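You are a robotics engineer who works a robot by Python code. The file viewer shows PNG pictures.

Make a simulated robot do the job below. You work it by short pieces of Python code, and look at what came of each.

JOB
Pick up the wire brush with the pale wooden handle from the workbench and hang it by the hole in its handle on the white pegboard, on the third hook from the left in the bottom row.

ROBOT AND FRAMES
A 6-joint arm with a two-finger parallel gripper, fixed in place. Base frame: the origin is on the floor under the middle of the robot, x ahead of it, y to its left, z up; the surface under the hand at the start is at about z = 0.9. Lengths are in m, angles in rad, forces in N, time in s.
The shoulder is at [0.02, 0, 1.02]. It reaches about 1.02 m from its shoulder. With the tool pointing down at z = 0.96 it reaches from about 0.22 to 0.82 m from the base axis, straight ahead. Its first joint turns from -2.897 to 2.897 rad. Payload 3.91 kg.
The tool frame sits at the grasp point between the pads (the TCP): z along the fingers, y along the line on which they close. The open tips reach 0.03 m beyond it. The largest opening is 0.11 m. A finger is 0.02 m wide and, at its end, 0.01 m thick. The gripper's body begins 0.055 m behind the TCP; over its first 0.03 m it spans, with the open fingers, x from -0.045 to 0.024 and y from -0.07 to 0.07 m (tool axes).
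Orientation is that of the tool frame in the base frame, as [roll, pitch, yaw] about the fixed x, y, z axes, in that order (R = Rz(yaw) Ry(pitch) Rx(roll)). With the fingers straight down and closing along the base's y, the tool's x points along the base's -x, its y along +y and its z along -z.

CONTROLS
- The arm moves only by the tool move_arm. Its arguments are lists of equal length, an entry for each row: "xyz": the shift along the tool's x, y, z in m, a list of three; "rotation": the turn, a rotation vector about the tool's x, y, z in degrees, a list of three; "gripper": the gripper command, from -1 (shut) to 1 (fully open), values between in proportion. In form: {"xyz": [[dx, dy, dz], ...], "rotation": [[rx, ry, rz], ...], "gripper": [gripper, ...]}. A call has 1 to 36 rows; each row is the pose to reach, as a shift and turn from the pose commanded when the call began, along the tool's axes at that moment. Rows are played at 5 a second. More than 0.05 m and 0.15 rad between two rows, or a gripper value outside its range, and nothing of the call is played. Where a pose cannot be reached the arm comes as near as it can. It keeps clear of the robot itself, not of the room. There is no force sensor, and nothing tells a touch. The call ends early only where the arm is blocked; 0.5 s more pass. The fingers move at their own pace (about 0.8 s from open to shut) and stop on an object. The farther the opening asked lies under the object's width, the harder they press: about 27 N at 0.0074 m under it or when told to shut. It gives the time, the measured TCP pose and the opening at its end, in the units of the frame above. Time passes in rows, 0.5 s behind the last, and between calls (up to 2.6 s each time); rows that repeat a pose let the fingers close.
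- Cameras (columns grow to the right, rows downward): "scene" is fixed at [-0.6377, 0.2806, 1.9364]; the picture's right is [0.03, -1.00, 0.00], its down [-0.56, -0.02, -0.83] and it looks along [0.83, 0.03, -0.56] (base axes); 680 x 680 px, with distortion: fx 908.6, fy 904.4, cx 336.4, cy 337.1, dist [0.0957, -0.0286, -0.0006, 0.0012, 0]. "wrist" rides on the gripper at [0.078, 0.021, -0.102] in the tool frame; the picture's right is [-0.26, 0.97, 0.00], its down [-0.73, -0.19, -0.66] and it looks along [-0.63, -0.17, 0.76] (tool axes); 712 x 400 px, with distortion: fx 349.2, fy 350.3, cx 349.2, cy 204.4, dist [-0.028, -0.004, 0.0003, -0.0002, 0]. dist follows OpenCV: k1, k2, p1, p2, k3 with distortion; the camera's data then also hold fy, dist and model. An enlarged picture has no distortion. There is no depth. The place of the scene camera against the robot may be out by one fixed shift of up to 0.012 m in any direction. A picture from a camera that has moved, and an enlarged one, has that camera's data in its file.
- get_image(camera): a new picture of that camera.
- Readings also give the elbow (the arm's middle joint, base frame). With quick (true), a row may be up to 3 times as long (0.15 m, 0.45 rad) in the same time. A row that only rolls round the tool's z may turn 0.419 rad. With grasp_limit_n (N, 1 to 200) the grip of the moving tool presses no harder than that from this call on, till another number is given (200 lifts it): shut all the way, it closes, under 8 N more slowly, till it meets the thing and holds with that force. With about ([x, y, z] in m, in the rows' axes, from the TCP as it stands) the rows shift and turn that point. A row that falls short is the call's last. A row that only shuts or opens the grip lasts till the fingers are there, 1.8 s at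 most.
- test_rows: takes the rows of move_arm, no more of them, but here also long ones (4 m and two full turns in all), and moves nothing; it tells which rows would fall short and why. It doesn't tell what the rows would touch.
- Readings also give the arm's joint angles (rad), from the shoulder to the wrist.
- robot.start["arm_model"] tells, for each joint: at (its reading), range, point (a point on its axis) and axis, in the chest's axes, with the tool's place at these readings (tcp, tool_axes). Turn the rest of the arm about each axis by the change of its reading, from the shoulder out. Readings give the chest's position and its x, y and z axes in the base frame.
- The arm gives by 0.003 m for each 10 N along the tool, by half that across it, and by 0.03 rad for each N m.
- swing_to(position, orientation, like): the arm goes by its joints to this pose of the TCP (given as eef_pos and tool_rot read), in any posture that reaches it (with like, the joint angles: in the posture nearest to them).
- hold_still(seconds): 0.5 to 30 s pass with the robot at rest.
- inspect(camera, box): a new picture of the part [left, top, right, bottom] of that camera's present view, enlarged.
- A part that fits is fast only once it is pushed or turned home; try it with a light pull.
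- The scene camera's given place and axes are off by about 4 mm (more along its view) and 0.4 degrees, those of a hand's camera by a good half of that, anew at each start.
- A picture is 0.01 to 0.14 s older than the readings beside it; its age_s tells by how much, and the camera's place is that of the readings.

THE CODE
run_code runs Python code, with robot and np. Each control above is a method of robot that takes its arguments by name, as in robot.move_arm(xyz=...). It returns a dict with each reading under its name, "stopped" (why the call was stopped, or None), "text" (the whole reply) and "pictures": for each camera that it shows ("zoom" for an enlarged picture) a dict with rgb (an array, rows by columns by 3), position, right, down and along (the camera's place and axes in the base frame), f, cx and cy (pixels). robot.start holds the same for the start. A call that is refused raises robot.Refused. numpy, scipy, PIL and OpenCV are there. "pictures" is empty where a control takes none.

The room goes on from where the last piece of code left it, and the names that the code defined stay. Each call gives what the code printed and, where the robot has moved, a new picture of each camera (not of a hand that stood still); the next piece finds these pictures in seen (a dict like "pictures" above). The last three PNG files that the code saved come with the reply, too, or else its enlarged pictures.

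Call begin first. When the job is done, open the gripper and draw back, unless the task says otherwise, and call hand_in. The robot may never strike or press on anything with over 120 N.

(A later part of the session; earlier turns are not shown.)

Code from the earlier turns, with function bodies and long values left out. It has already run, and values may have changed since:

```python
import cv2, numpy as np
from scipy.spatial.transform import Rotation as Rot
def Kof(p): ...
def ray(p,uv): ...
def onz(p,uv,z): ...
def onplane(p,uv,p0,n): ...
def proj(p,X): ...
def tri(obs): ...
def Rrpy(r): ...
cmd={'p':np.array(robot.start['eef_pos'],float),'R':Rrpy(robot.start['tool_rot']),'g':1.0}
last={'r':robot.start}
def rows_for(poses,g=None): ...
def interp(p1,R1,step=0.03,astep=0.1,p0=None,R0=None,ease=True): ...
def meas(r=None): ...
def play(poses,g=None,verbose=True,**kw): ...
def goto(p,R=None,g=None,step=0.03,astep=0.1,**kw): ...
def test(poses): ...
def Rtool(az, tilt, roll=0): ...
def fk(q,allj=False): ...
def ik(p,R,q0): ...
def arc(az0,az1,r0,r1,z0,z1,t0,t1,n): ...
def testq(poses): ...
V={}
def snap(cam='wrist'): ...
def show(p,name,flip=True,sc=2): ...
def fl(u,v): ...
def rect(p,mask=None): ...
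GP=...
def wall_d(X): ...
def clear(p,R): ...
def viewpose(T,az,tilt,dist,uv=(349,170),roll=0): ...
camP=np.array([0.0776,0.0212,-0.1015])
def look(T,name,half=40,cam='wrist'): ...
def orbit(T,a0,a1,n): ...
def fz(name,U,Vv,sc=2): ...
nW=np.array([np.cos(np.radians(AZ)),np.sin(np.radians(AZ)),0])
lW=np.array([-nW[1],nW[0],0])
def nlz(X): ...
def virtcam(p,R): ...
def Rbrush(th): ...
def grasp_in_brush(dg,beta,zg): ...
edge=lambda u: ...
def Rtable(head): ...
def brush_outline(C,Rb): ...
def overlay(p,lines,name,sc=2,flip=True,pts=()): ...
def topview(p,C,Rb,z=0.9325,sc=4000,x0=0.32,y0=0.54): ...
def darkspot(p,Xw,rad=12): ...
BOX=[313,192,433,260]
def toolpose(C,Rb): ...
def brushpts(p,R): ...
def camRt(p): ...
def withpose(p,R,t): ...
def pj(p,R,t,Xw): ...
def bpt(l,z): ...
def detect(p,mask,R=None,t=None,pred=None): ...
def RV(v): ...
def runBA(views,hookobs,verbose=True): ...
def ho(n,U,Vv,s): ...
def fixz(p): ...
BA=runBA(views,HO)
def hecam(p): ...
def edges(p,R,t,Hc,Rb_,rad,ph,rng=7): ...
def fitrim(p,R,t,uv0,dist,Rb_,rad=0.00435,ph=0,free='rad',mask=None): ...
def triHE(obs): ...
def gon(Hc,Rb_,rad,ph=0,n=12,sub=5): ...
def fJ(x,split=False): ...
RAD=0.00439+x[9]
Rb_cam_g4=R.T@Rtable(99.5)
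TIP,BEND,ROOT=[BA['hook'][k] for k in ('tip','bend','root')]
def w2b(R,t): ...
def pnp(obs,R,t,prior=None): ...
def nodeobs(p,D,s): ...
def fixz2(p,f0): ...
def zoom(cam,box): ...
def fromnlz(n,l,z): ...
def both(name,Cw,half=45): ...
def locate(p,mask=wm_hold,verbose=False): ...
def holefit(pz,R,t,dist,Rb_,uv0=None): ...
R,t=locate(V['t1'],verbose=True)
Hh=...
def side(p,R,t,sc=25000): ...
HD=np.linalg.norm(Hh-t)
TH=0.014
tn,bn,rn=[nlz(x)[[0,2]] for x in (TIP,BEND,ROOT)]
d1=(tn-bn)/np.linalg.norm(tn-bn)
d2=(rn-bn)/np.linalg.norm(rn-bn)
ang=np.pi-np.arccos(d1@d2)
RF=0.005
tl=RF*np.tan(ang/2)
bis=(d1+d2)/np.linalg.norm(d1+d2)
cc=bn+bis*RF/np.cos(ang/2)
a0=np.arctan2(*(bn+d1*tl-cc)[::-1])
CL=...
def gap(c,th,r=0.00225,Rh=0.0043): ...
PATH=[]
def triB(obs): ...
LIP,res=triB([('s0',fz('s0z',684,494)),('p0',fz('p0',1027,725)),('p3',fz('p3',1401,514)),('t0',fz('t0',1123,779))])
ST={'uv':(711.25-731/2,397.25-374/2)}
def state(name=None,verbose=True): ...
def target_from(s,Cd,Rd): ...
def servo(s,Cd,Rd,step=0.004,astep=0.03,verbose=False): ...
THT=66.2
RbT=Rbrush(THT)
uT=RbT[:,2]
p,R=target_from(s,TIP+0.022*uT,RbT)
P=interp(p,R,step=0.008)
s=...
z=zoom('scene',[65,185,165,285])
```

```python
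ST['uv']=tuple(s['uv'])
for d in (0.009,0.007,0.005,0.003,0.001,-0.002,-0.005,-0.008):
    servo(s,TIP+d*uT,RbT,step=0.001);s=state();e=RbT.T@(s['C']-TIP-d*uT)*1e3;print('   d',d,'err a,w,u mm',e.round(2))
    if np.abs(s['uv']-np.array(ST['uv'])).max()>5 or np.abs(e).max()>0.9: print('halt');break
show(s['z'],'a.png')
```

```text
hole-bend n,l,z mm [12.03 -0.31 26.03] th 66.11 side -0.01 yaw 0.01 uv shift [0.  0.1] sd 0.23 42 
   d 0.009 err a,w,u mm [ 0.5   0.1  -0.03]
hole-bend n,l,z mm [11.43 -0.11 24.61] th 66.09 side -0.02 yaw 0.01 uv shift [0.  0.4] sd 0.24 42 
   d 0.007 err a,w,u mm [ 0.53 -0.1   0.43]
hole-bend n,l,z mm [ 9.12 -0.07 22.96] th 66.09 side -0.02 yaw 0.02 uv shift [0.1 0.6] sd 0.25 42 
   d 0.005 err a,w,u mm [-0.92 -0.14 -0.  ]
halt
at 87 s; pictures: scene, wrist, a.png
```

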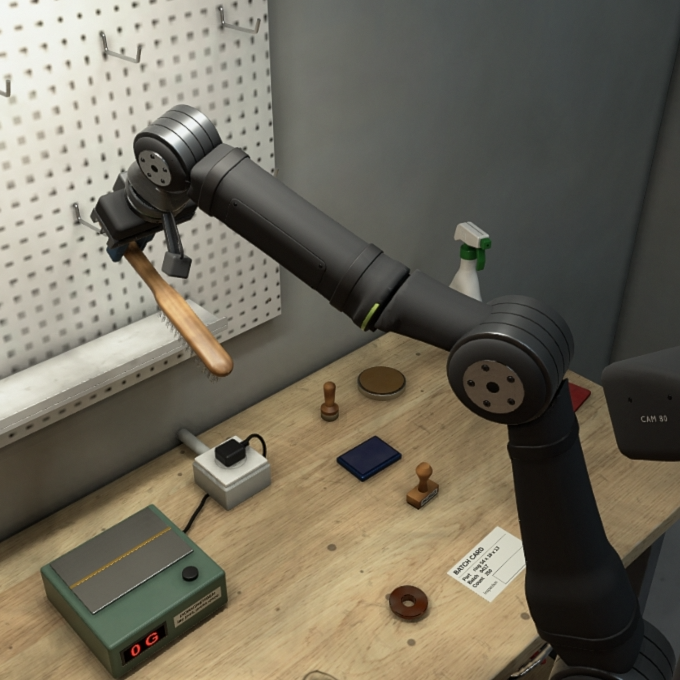

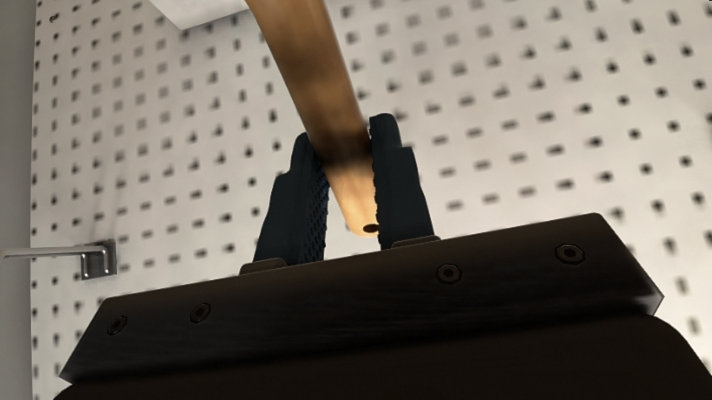

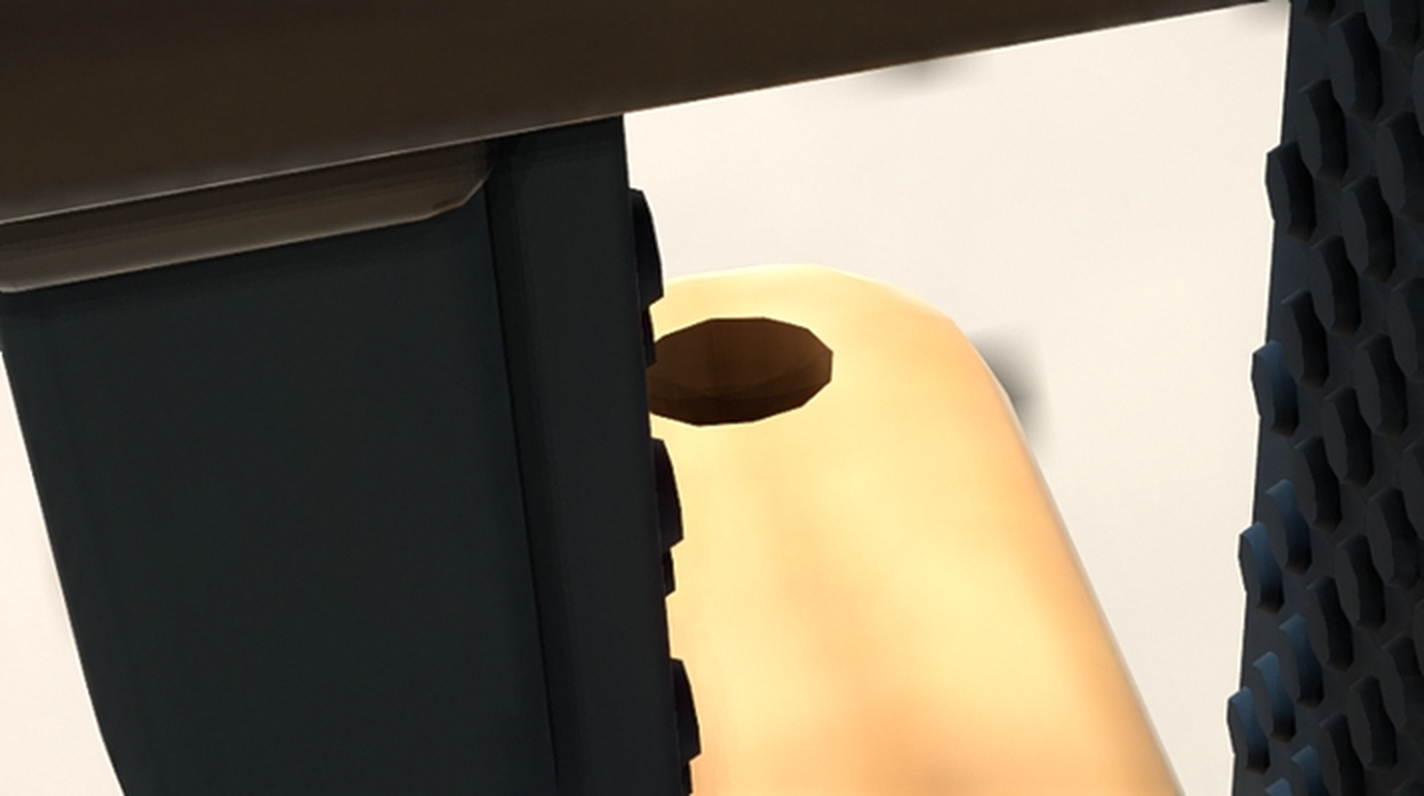

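```python
def step_to(s,Cprev,Rprev,Cd,Rd,gain=0.5,step=0.001,astep=0.02):
    # feed forward the planned change, correct only part of the present error
    Cref=Cprev+gain*(s['C']-Cprev);Rref=RV(gain*Rot.from_matrix(s['Rb']@Rprev.T).as_rotvec())@Rprev
    dR=Rd@Rref.T;p=Cd+dR@(cmd['p']-Cref);R=dR@cmd['R']
    n=max(2,int(np.ceil(max(np.linalg.norm(Cd-Cref)/step,Rot.from_matrix(dR).magnitude()/astep))))
    rv=Rot.from_matrix(dR).as_rotvec();P=[]
    for t_ in np.arange(1,n+1)/n:
        r_=RV(rv*t_);P.append((Cref+(Cd-Cref)*t_+r_@(cmd['p']-Cref),r_@cmd['R']))
    return play(P+[P[-1]],verbose=False)
dp=0.005
for d in (0.003,0.001,-0.002,-0.005,-0.008):
    step_to(s,TIP+dp*uT,RbT,TIP+d*uT,RbT);dp=d;s=state();e=RbT.T@(s['C']-TIP-d*uT)*1e3;print('   d',d,'err a,w,u mm',e.round(2))
    if np.abs(s['uv']-np.array(ST['uv'])).max()>5 or np.abs(e).max()>1.2: print('halt');break
show(s['z'],'a.png')
```

```text
hole-bend n,l,z mm [ 8.82  0.07 21.69] th 66.09 side -0.02 yaw 0.02 uv shift [0.2 0.7] sd 0.24 42 
   d 0.003 err a,w,u mm [-0.68 -0.28  0.71]
hole-bend n,l,z mm [ 8.45 -0.51 18.67] th 66.08 side -0.03 yaw 0.02 uv shift [0.2 0.9] sd 0.24 42 
   d 0.001 err a,w,u mm [ 0.2   0.29 -0.21]
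hole-bend n,l,z mm [ 6.24 -0.42 16.07] th 66.11 side -0.02 yaw 0.02 uv shift [0.2 1.1] sd 0.27 42 
   d -0.002 err a,w,u mm [-0.77  0.2  -0.47]
hole-bend n,l,z mm [ 6.5   0.29 13.83] th 66.10 side -0.02 yaw 0.02 uv shift [0.3 1.2] sd 0.30 42 
   d -0.005 err a,w,u mm [ 0.37 -0.5   0.58]
hole-bend n,l,z mm [ 5.17 -0.26 10.78] th 66.11 side -0.01 yaw 0.02 uv shift [0.3 1.5] sd 0.28 42 
   d -0.008 err a,w,u mm [0.39 0.05 0.26]
at 91 s; pictures: scene, wrist, a.png
```

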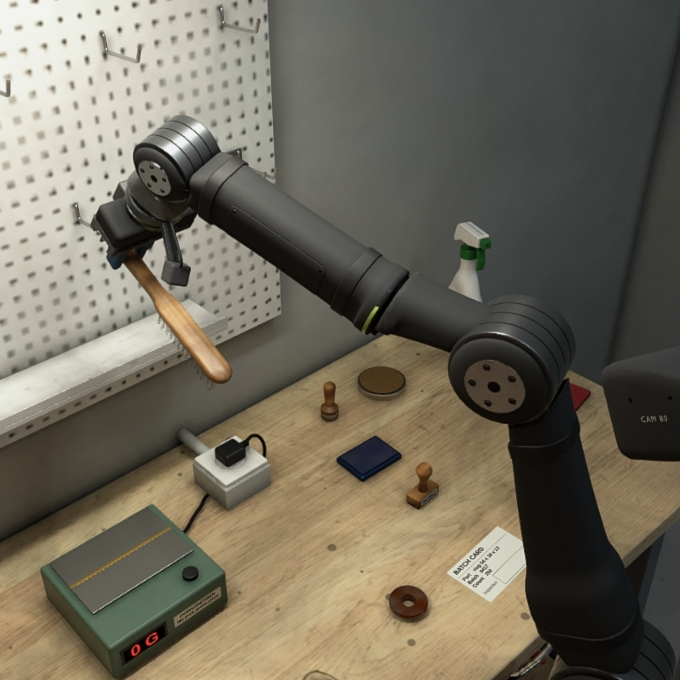

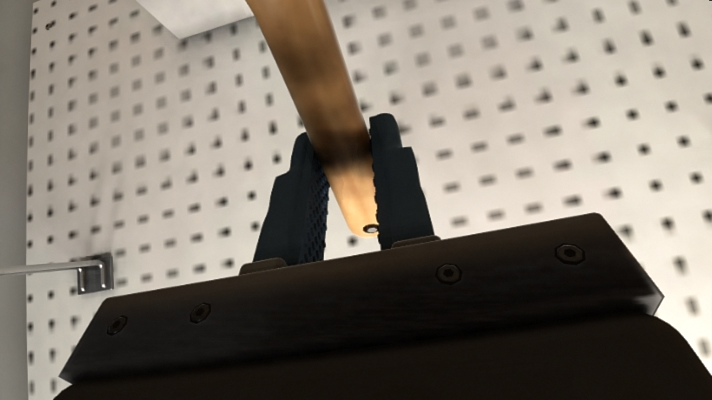

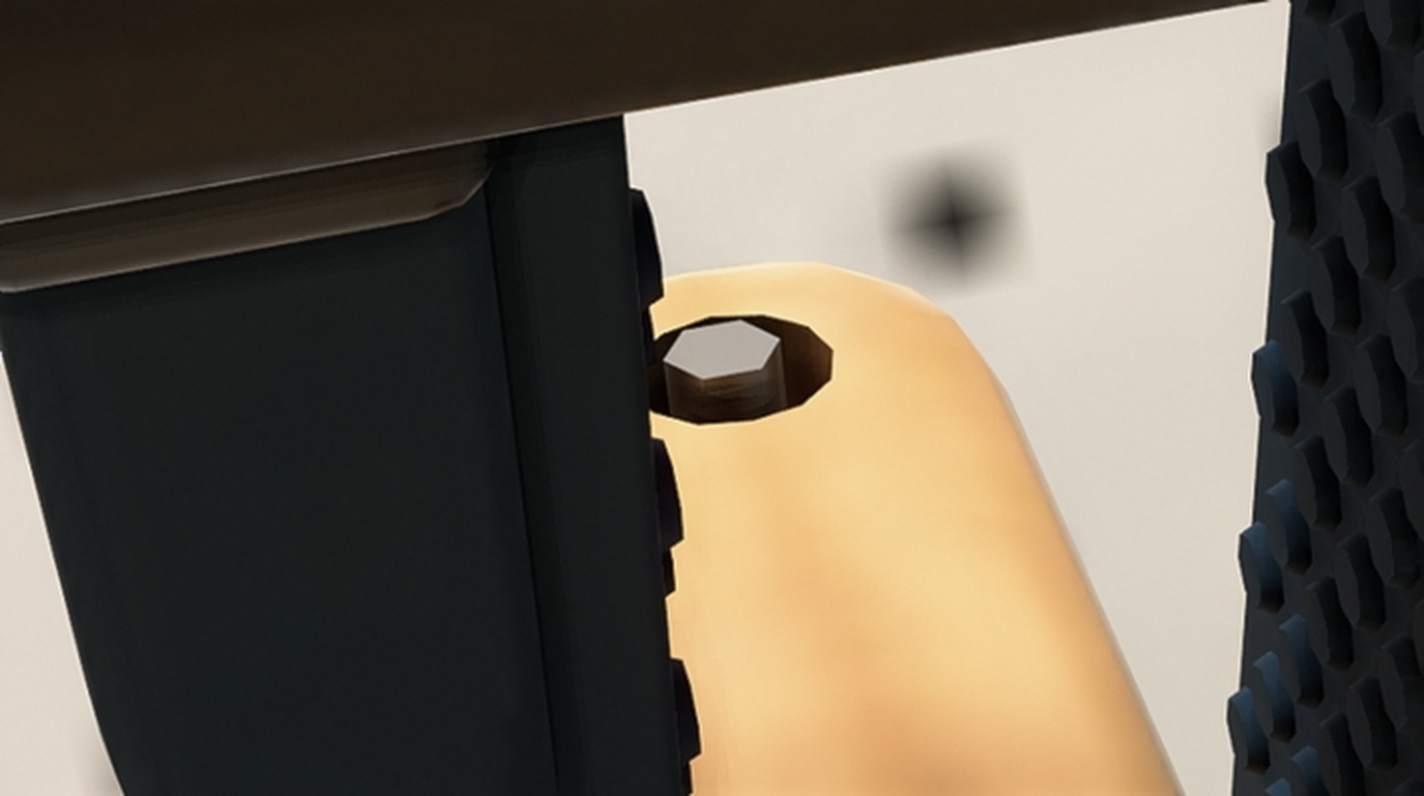

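```python
UV0=np.array([711.25-731/2+0.7,397.25-374/2+0.3])
def holefit(pz,R,t,dist,Rb_,uv0):
    w=pj(pz,R,t,np.linspace(BEND,TIP+0.002*uT,20))
    def mask(E):
        dw=np.linalg.norm(E[:,None]-w[None],axis=2).min(1)
        return (E[:,0]<711.25-668/2)&((dw>36)|(E[:,1]<uv0[1]-15))
    h,r_,ph,sd,k=fitrim(pz,R,t,uv0,dist,Rb_,rad=RAD,mask=mask);return h,r_,sd,k
Rb_cam0=Rb_cam_g4.copy()
def pose_on_path(th):
    ths=np.array([a for a,c in PATH[1:]])[::-1];cs=np.array([c for a,c in PATH[1:]])[::-1]
    return fromnlz(np.interp(th,ths,cs[:,0]),nlz(BEND)[1],np.interp(th,ths,cs[:,1])),Rbrush(th)
def camoff(s):
    # where the camera is, against where the command would put it (mm, n l z)
    d=s['t']-(cmd['p']+cmd['R']@camP);return (np.array([-d@nW,d@lW,d[2]])*1e3).round(2)
def track(name=None):
    global Rb_cam_g4
    s=state(name)
    if s['ok']:
        ST['uv']=tuple(s['uv']);piv=(s['uv'][1]-UV0[1])/7.8
        Rb_cam_g4=Rb_cam0@RV(np.radians(piv)*np.array([0,1,0]));s['Rb']=s['R']@Rb_cam_g4;s['piv']=piv
        print('     pivot in grip %.2f deg'%piv,'cam off',camoff(s),'w',last['r']['grip_width'])
    return s
s=track()
Cp,Rp=TIP+dp*uT,RbT
for th in (65,61,57,53,49):
    Cd,Rd=pose_on_path(th);step_to(s,Cp,Rp,Cd,Rd);Cp,Rp=Cd,Rd;s=track();e=Rd.T@(s['C']-Cd)*1e3;print('   th',th,'err a,w,u mm',e.round(2))
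    if not s['ok'] or abs(s['piv'])>1.5 or np.abs(e).max()>1.3: print('halt');break
show(s['z'],'a.png')
```

```text
hole-bend n,l,z mm [ 5.18 -0.29 10.76] th 66.11 side -0.01 yaw 0.02 uv shift [-0.2  1.2] sd 0.24 29 
     pivot in grip 0.28 deg cam off [1.1  0.55 1.23] w 0.021
hole-bend n,l,z mm [3.31 0.   8.32] th 65.16 side 0.28 yaw -0.13 uv shift [-0.1  0.3] sd 0.19 28 
     pivot in grip 0.32 deg cam off [0.25 0.7  1.61] w 0.021
   th 65 err a,w,u mm [-0.29 -0.   -0.64]
hole-bend n,l,z mm [3.62 0.31 6.62] th 61.19 side -0.00 yaw -0.01 uv shift [0.  0.2] sd 0.20 28 
     pivot in grip 0.35 deg cam off [1.03 0.94 1.26] w 0.021
   th 61 err a,w,u mm [ 0.81 -0.31 -0.66]
hole-bend n,l,z mm [ 3.28 -0.79  6.8 ] th 57.19 side -0.08 yaw 0.05 uv shift [0.5 0.5] sd 0.23 32 
     pivot in grip 0.41 deg cam off [ 1.58 -0.04  2.15] w 0.021
   th 57 err a,w,u mm [0.44 0.79 0.46]
hole-bend n,l,z mm [1.79 0.17 5.66] th 52.92 side -0.08 yaw 0.02 uv shift [-0.4  0. ] sd 0.18 28 
     pivot in grip 0.41 deg cam off [1.19 0.48 1.47] w 0.021
   th 53 err a,w,u mm [-0.12 -0.17 -0.17]
hole-bend n,l,z mm [ 1.13 -0.15  5.  ] th 48.91 side -0.04 yaw 0.03 uv shift [0.2 0.3] sd 0.23 30 
     pivot in grip 0.44 deg cam off [1.21 0.3  1.39] w 0.021
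   th 49 err a,w,u mm [-0.21  0.15  0.01]
at 97 s; pictures: scene, wrist, a.png
```

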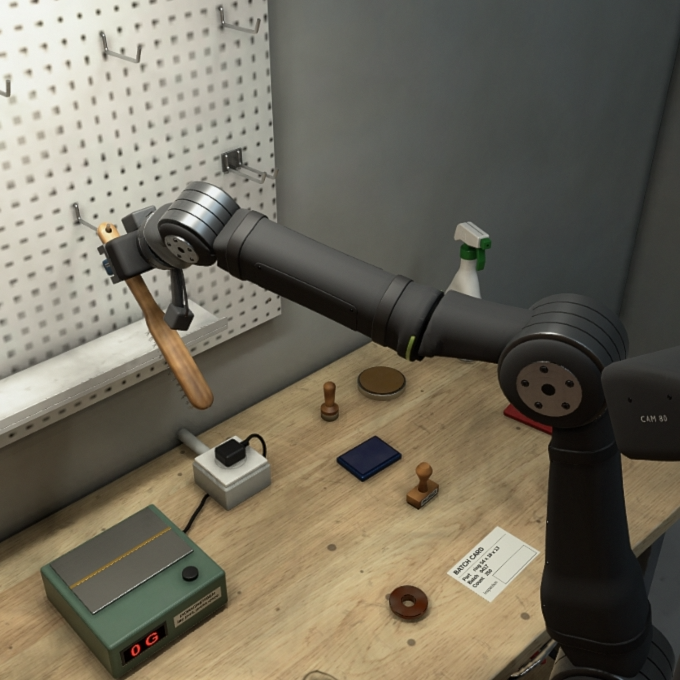

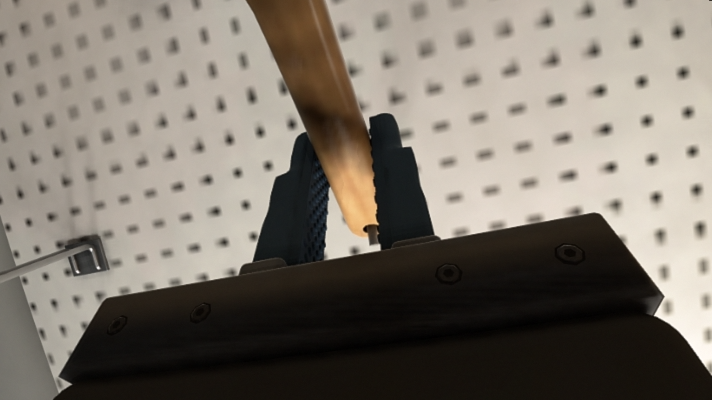

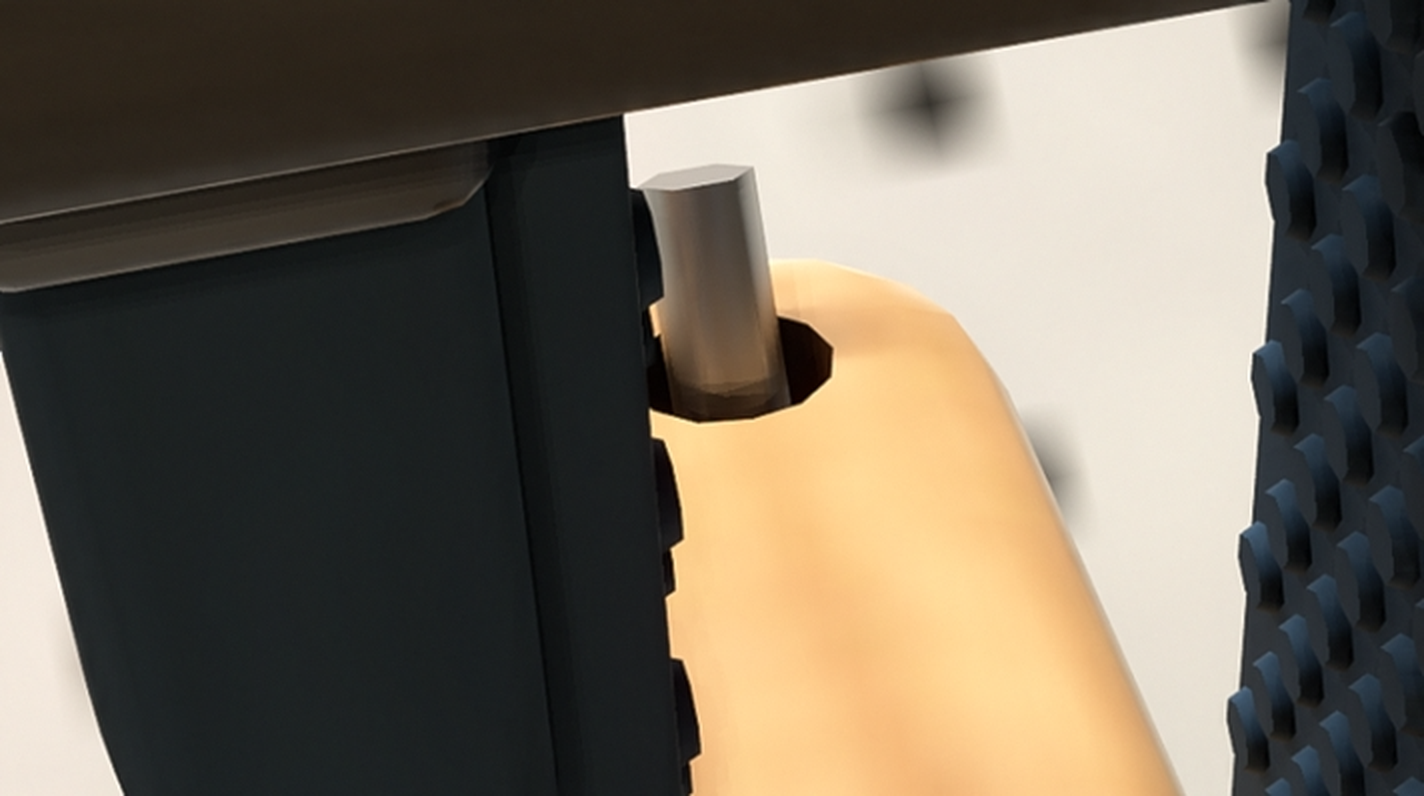

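```python
for th in (46,43,40,37,34,31):
    Cd,Rd=pose_on_path(th);step_to(s,Cp,Rp,Cd,Rd,gain=0.3);Cp,Rp=Cd,Rd;s=track();e=Rd.T@(s['C']-Cd)*1e3;print('   th',th,'err a,w,u mm',e.round(2))
    if not s['ok'] or abs(s['piv'])>1.5 or np.abs(e).max()>1.2: print('halt');break
show(s['z'],'a.png')
z=zoom('scene',[60,190,160,290]);show(z,'b.png',flip=False,sc=1.3)
```

```text
hole-bend n,l,z mm [0.07 0.27 3.54] th 46.10 side -0.05 yaw 0.02 uv shift [-0.3 -0. ] sd 0.19 27 
     pivot in grip 0.44 deg cam off [0.79 0.65 1.05] w 0.021
   th 46 err a,w,u mm [ 0.   -0.27 -1.03]
hole-bend n,l,z mm [-0.45 -0.39  3.53] th 42.90 side -0.00 yaw -0.05 uv shift [0.3 0.1] sd 0.24 31 
     pivot in grip 0.45 deg cam off [ 0.63 -0.07  0.82] w 0.021
   th 43 err a,w,u mm [-0.31  0.39 -0.55]
hole-bend n,l,z mm [-0.48 -0.41  3.52] th 40.49 side 0.11 yaw 0.05 uv shift [-0.4 -1.3] sd 0.21 31 
     pivot in grip 0.29 deg cam off [1.65 0.21 3.07] w 0.021
   th 40 err a,w,u mm [-0.32  0.41  0.31]
hole-bend n,l,z mm [-1.48 -0.45  2.53] th 37.18 side -0.00 yaw 0.09 uv shift [ 0.2 -0.4] sd 0.19 31 
     pivot in grip 0.24 deg cam off [1.16 0.04 1.89] w 0.021
   th 37 err a,w,u mm [-0.16  0.45 -0.29]
hole-bend n,l,z mm [-2.14 -0.39  1.99] th 34.26 side 0.15 yaw 0.16 uv shift [-0.4 -0.5] sd 0.20 31 
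     pivot in grip 0.17 deg cam off [1.23 0.49 2.07] w 0.021
   th 34 err a,w,u mm [-0.08  0.39 -0.34]
hole-bend n,l,z mm [-2.84 -0.13  1.54] th 31.08 side 0.23 yaw -0.06 uv shift [-0.1 -0.5] sd 0.18 30 
     pivot in grip 0.11 deg cam off [1.02 0.39 1.49] w 0.021
   th 31 err a,w,u mm [-0.07  0.13 -0.38]
at 103 s; pictures: scene, wrist, a.png, b.png
```

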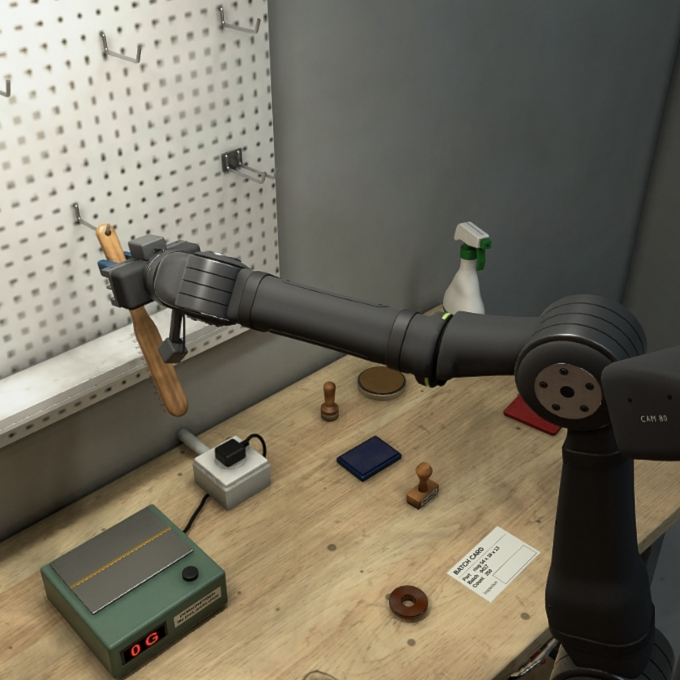

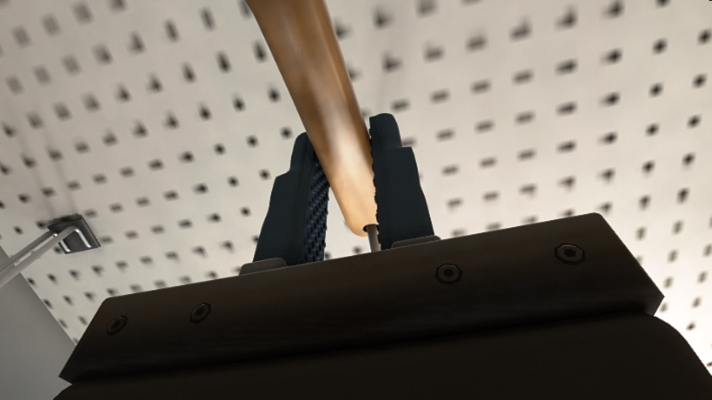

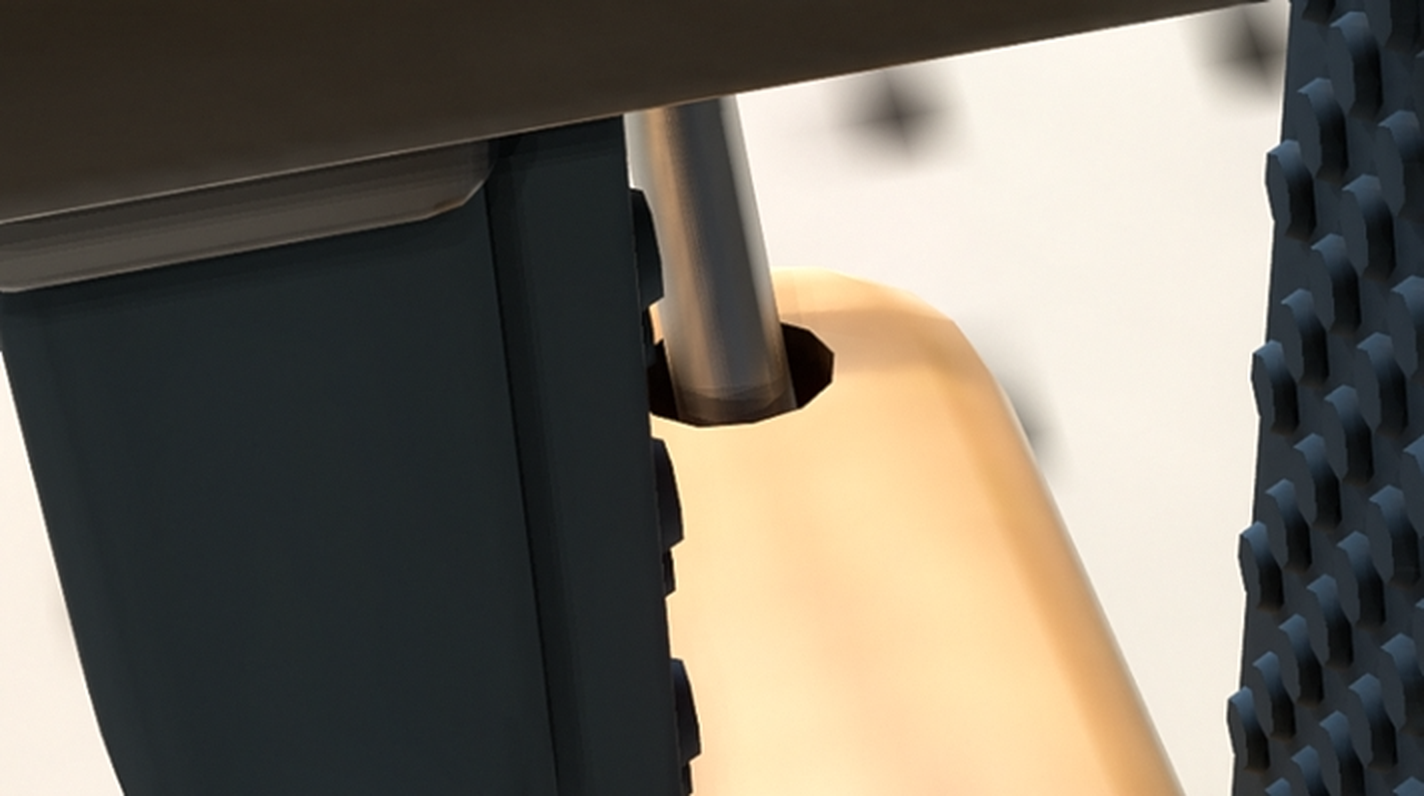

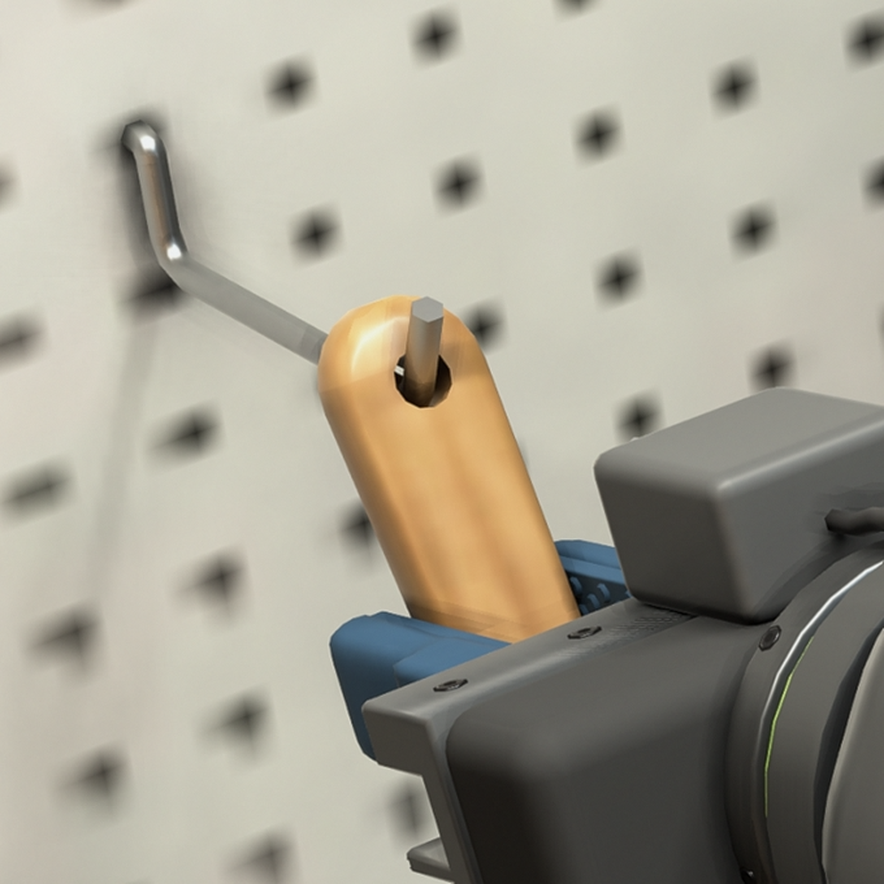

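```python
def lipgap(s):
    d=nlz(LIP)-nlz(s['C']);u=s['Rb'][:,2];return -(d[0]*(-u@nW)+d[2]*u[2])-0.034
for th in (28,25,23,21):
    Cd,Rd=pose_on_path(th);step_to(s,Cp,Rp,Cd,Rd,gain=0.3);Cp,Rp=Cd,Rd;s=track();e=Rd.T@(s['C']-Cd)*1e3;print('   th',th,'err a,w,u mm',e.round(2),'lip gap mm',round(lipgap(s)*1e3,1))
    if not s['ok'] or abs(s['piv'])>1.5 or np.abs(e).max()>1.2: print('halt');break
z=zoom('scene',[60,190,160,290]);show(z,'a.png',flip=False,sc=1.3)
z=zoom('scene',[80,315,200,435]);show(z,'b.png',flip=False,sc=1.3)
```

```text
hole-bend n,l,z mm [-3.39  0.34  1.29] th 28.32 side -0.07 yaw -0.01 uv shift [-0.2 -0.2] sd 0.16 27 
     pivot in grip 0.08 deg cam off [1.54 0.52 2.14] w 0.021
   th 28 err a,w,u mm [-0.09 -0.34 -0.2 ] lip gap mm 31.0
hole-bend n,l,z mm [-4.09  0.56  0.81] th 25.20 side 0.06 yaw -0.23 uv shift [-0.  -0.3] sd 0.14 26 
     pivot in grip 0.04 deg cam off [1.5  0.46 1.7 ] w 0.021
   th 25 err a,w,u mm [ 0.05 -0.56 -0.29] lip gap mm 20.7
hole-bend n,l,z mm [-4.55  0.27  0.5 ] th 23.13 side -0.00 yaw -0.13 uv shift [0.1 0.1] sd 0.18 28 
     pivot in grip 0.04 deg cam off [1.54 0.32 1.45] w 0.021
   th 23 err a,w,u mm [ 0.16 -0.27 -0.23] lip gap mm 13.6
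hole-bend n,l,z mm [-5.02  0.53  0.22] th 21.01 side -0.12 yaw -0.08 uv shift [-0.1 -0.1] sd 0.14 26 
     pivot in grip 0.02 deg cam off [1.55 0.53 1.14] w 0.021
   th 21 err a,w,u mm [ 0.24 -0.53 -0.14] lip gap mm 6.6
at 106 s; pictures: scene, wrist, a.png, b.png
```

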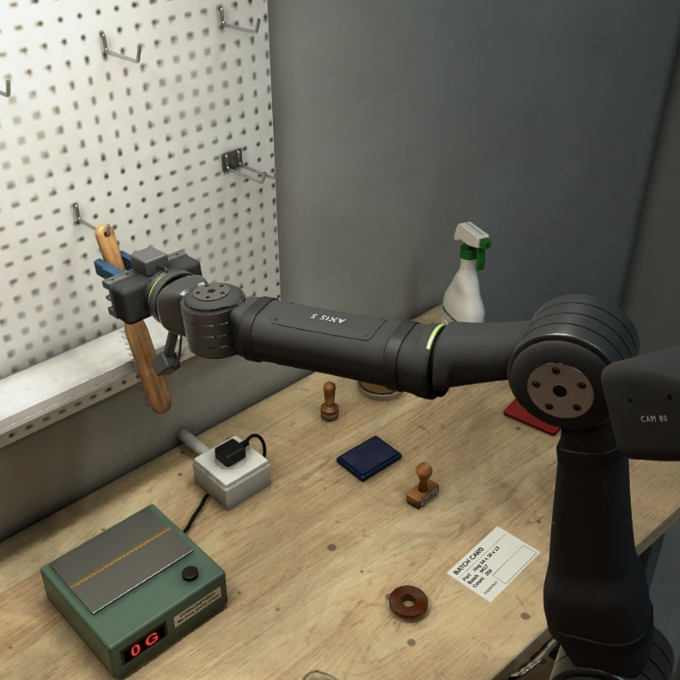

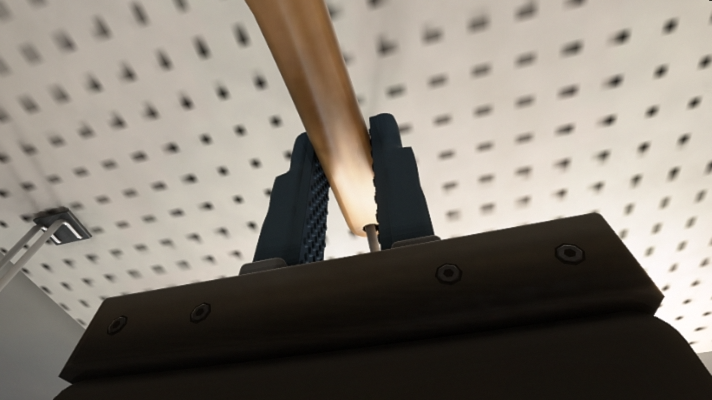

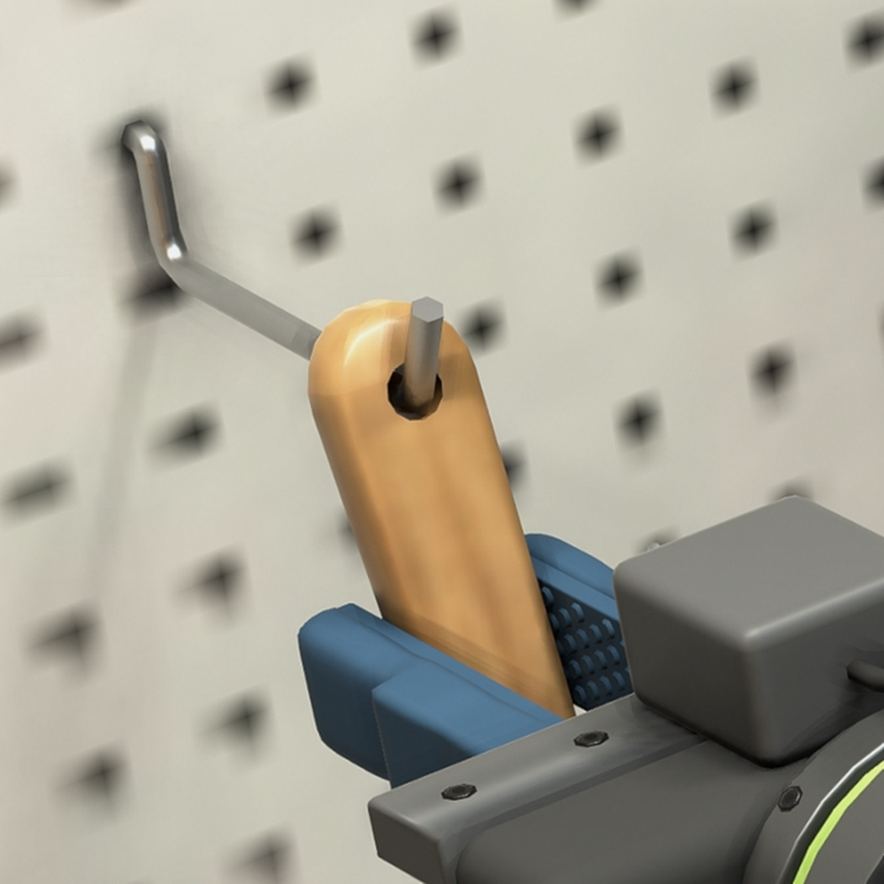

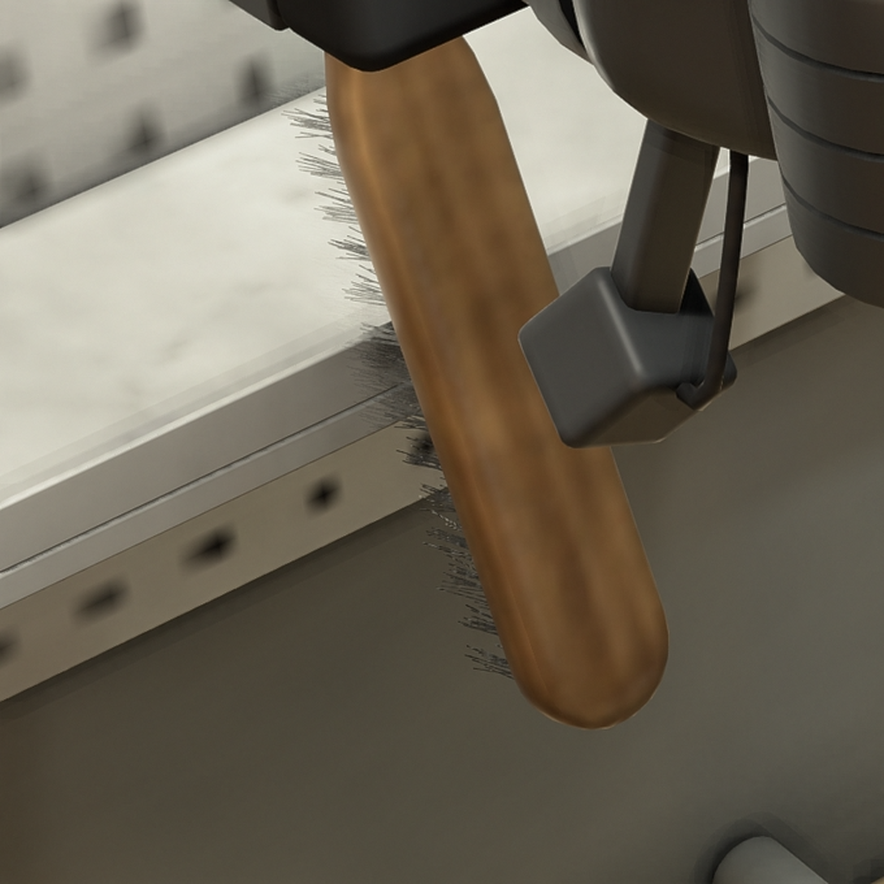

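```python
th=19.5
Cd,Rd=pose_on_path(th);step_to(s,Cp,Rp,Cd,Rd,gain=0.5);Cp,Rp=Cd,Rd;s=track();print('lip gap mm',round(lipgap(s)*1e3,1))
hold=(cmd['p'].copy(),cmd['R'].copy())
r=play([hold]*5,g=-0.42)
r=robot.hold_still(seconds=1.5);last['r']=r
V['r0']=snap();V['r0z']=zoom('wrist',BOX);show(V['r0z'],'a.png')
z=zoom('scene',[60,190,160,290]);show(z,'b.png',flip=False,sc=1.3)
z=zoom('scene',[80,315,200,435]);show(z,'c.png',flip=False,sc=1.3)
```

```text
hole-bend n,l,z mm [-5.01  0.01 -0.02] th 19.40 side -0.07 yaw -0.13 uv shift [-0.3 -3.2] sd 0.15 29 
     pivot in grip -0.39 deg cam off [ 1.95 -0.02  0.78] w 0.021
lip gap mm 2.7
t 108.8 p [0.3635 0.5975 1.343 ] err mm [1.4 0.7 0.9] rot err deg [-0.3   0.03  0.33] w 0.0322 q [-1.157, 0.311, 0.0, 1.372, -1.682, 0.372, 1.712]
at 110 s; pictures: scene, wrist, a.png, b.png, c.png
```

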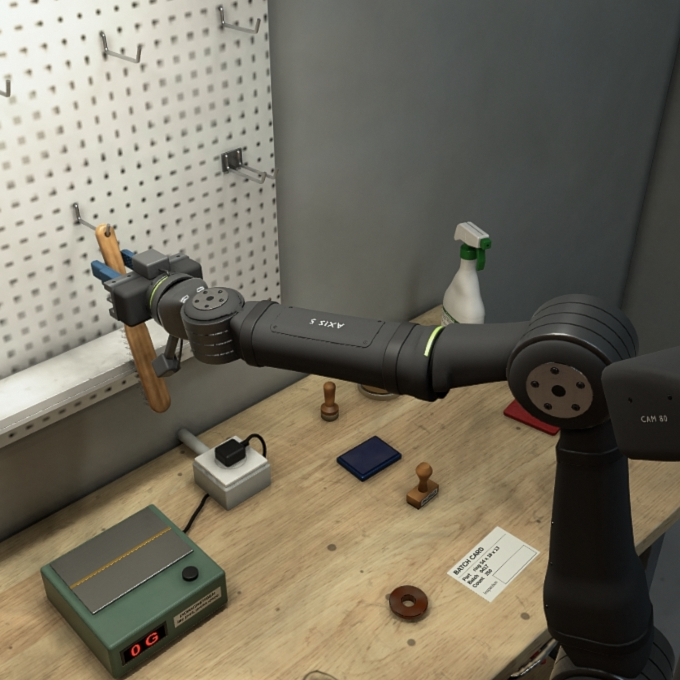

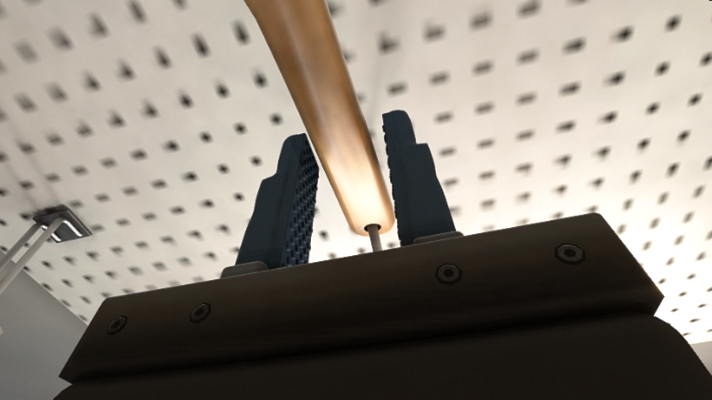

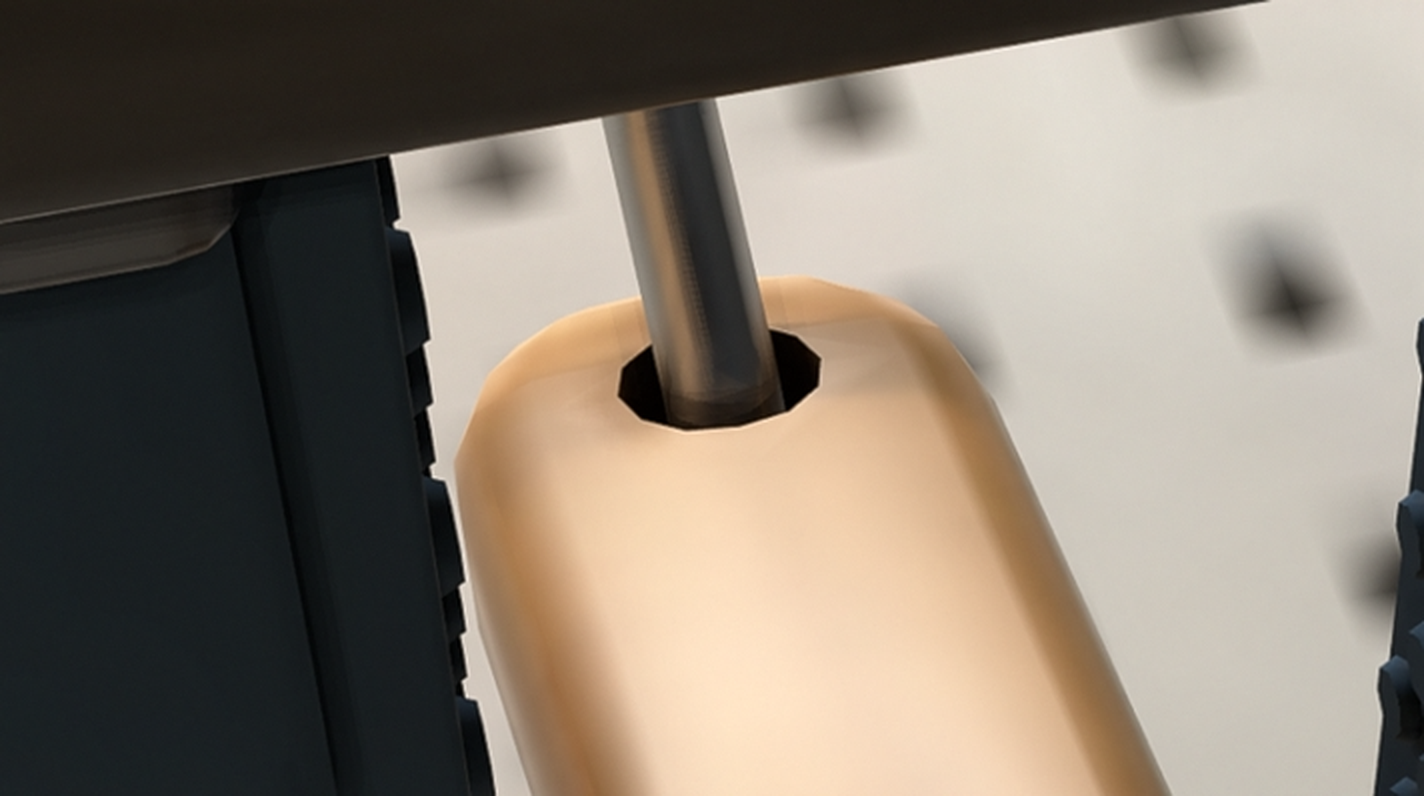

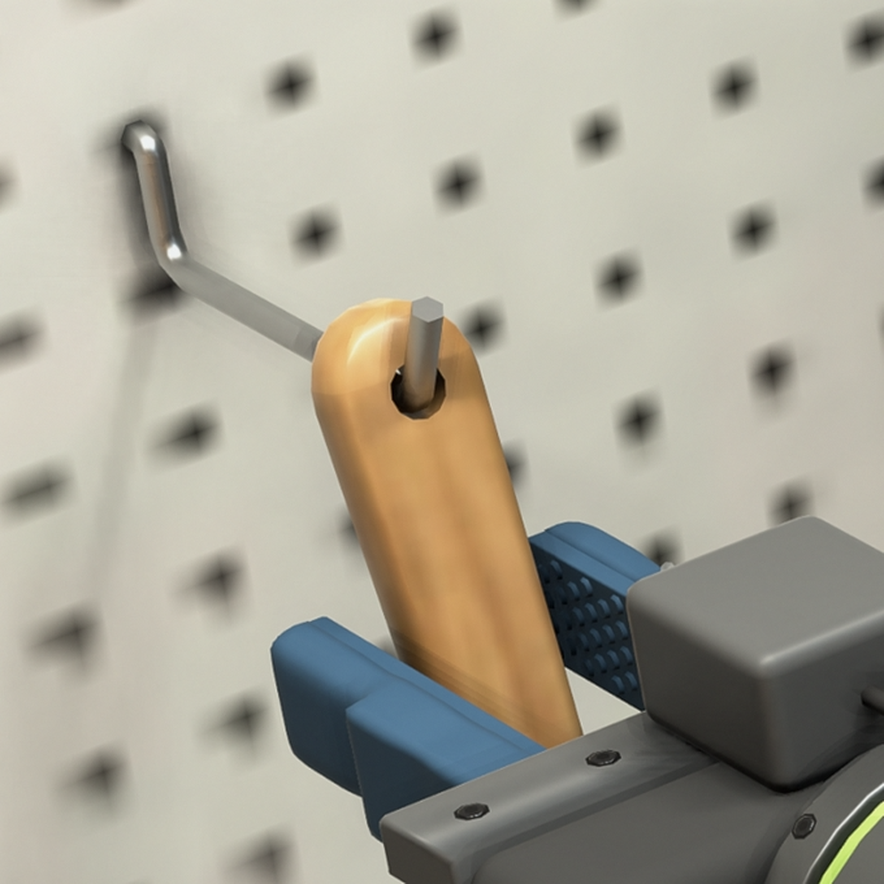

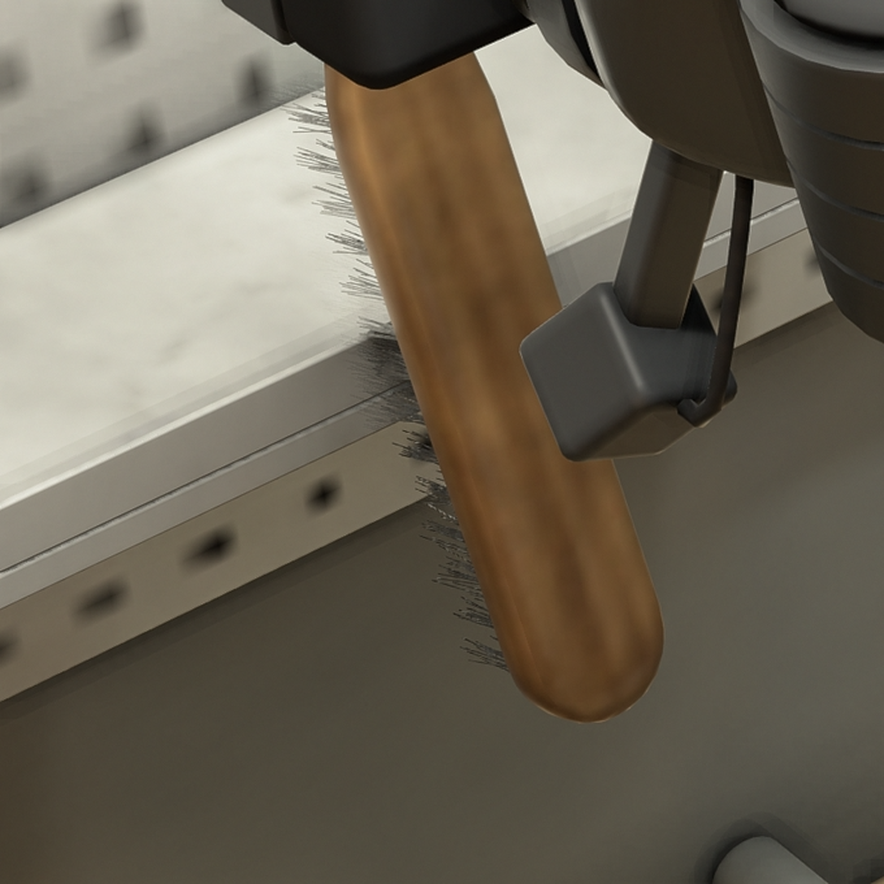

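```python
r=play([hold]*3,g=0.3)
pb=cmd['p']-0.10*cmd['R'][:,2]
P=interp(pb,cmd['R'],step=0.01);testq(P);play(P)
T=fromnlz(0.10,0,1.28)
p,R=viewpose(T,85,50,.36,uv=(349,140));print(nlz(p),clear(p,R))
P=interp(p,R,step=0.02,astep=0.06);print(min(clear(*x) for x in P));testq(P)
brushline=np.array([s['C']+s['Rb'][:,0]*a for a in np.linspace(-.012,.255,30)])
print('min dist gripper-brush',min(np.linalg.norm((GP@R_.T+p_)[:,None]-brushline[None],axis=2).min() for p_,R_ in P))
```

```text
t 111.5 p [0.3635 0.5975 1.3431] err mm [1.4 0.7 1. ] rot err deg [-0.3   0.03  0.33] w 0.0712 q [-1.157, 0.311, 0.0, 1.372, -1.682, 0.372, 1.712]
every row is in reach
t 114.4 p [0.2912 0.5264 1.3483] err mm [-0.  -0.1  0.2] rot err deg [-0.26 -0.01  0.22] w 0.0712 q [-1.25, 0.093, 0.0, 1.604, -1.682, 0.466, 1.724]
[ 0.2875 -0.1245  1.3377] 0.2224544835639468
0.1694204618358135
every row is in reach
min dist gripper-brush 0.1031012514109808
at 114 s; pictures: scene, wrist
```

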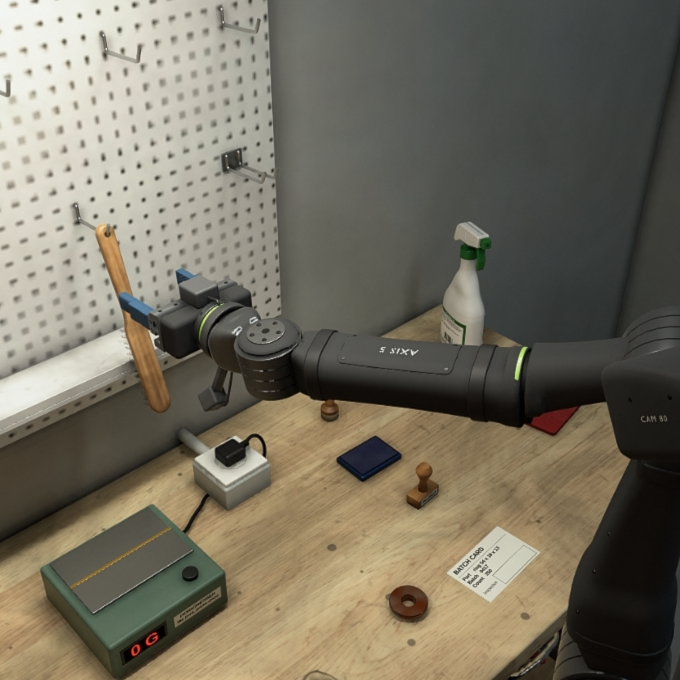

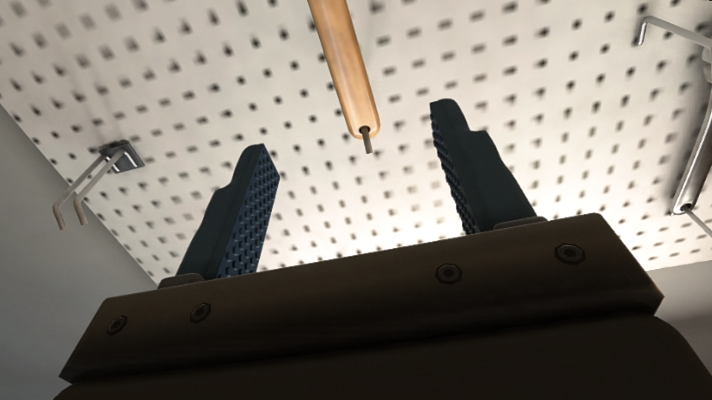

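```python
pm,Rm=fromnlz(0.24,0,1.36),Rtool(45,48)
P1=interp(pm,Rm,step=0.02,astep=0.06)
p,R=viewpose(T,112,42,.37,uv=(349,130));print(nlz(p),clear(p,R))
P2=interp(p,R,step=0.02,astep=0.08,p0=pm,R0=Rm)
print('min dist gripper-brush',min(np.linalg.norm((GP@R_.T+p_)[:,None]-brushline[None],axis=2).min() for p_,R_ in P1+P2),min(clear(*x) for x in P1+P2),len(P1+P2))
testq(P1);play(P1,g=1.0);testq(P2);play(P2)
V['f0']=snap();show(V['f0'],'a.png')
a,z=look(fromnlz(0.10,0,1.20),'f1',half=40);show(z,'b.png')
a,z=look(BEND,'f2',half=40);show(z,'c.png')
```

```text
[ 0.2082 -0.193   1.3808] 0.1367344412823096
min dist gripper-brush 0.10359459915259987 0.1367344412823096 31
every row is in reach
t 117.7 p [0.2618 0.498  1.3604] err mm [-0.5  0.4  0.4] rot err deg [-0.1  -0.04  0.19] w 0.1099 q [-1.237, 0.11, 0.0, 1.243, -0.386, 1.04, 0.515]
every row is in reach
t 121.4 p [0.4211 0.3827 1.3809] err mm [ 0.3 -0.4  0.1] rot err deg [-0.1  -0.21 -0.09] w 0.1099 q [-0.515, 0.396, 0.0, 0.808, 0.737, 1.754, -1.229]
at 121 s; pictures: scene, wrist, a.png, b.png, c.png
```

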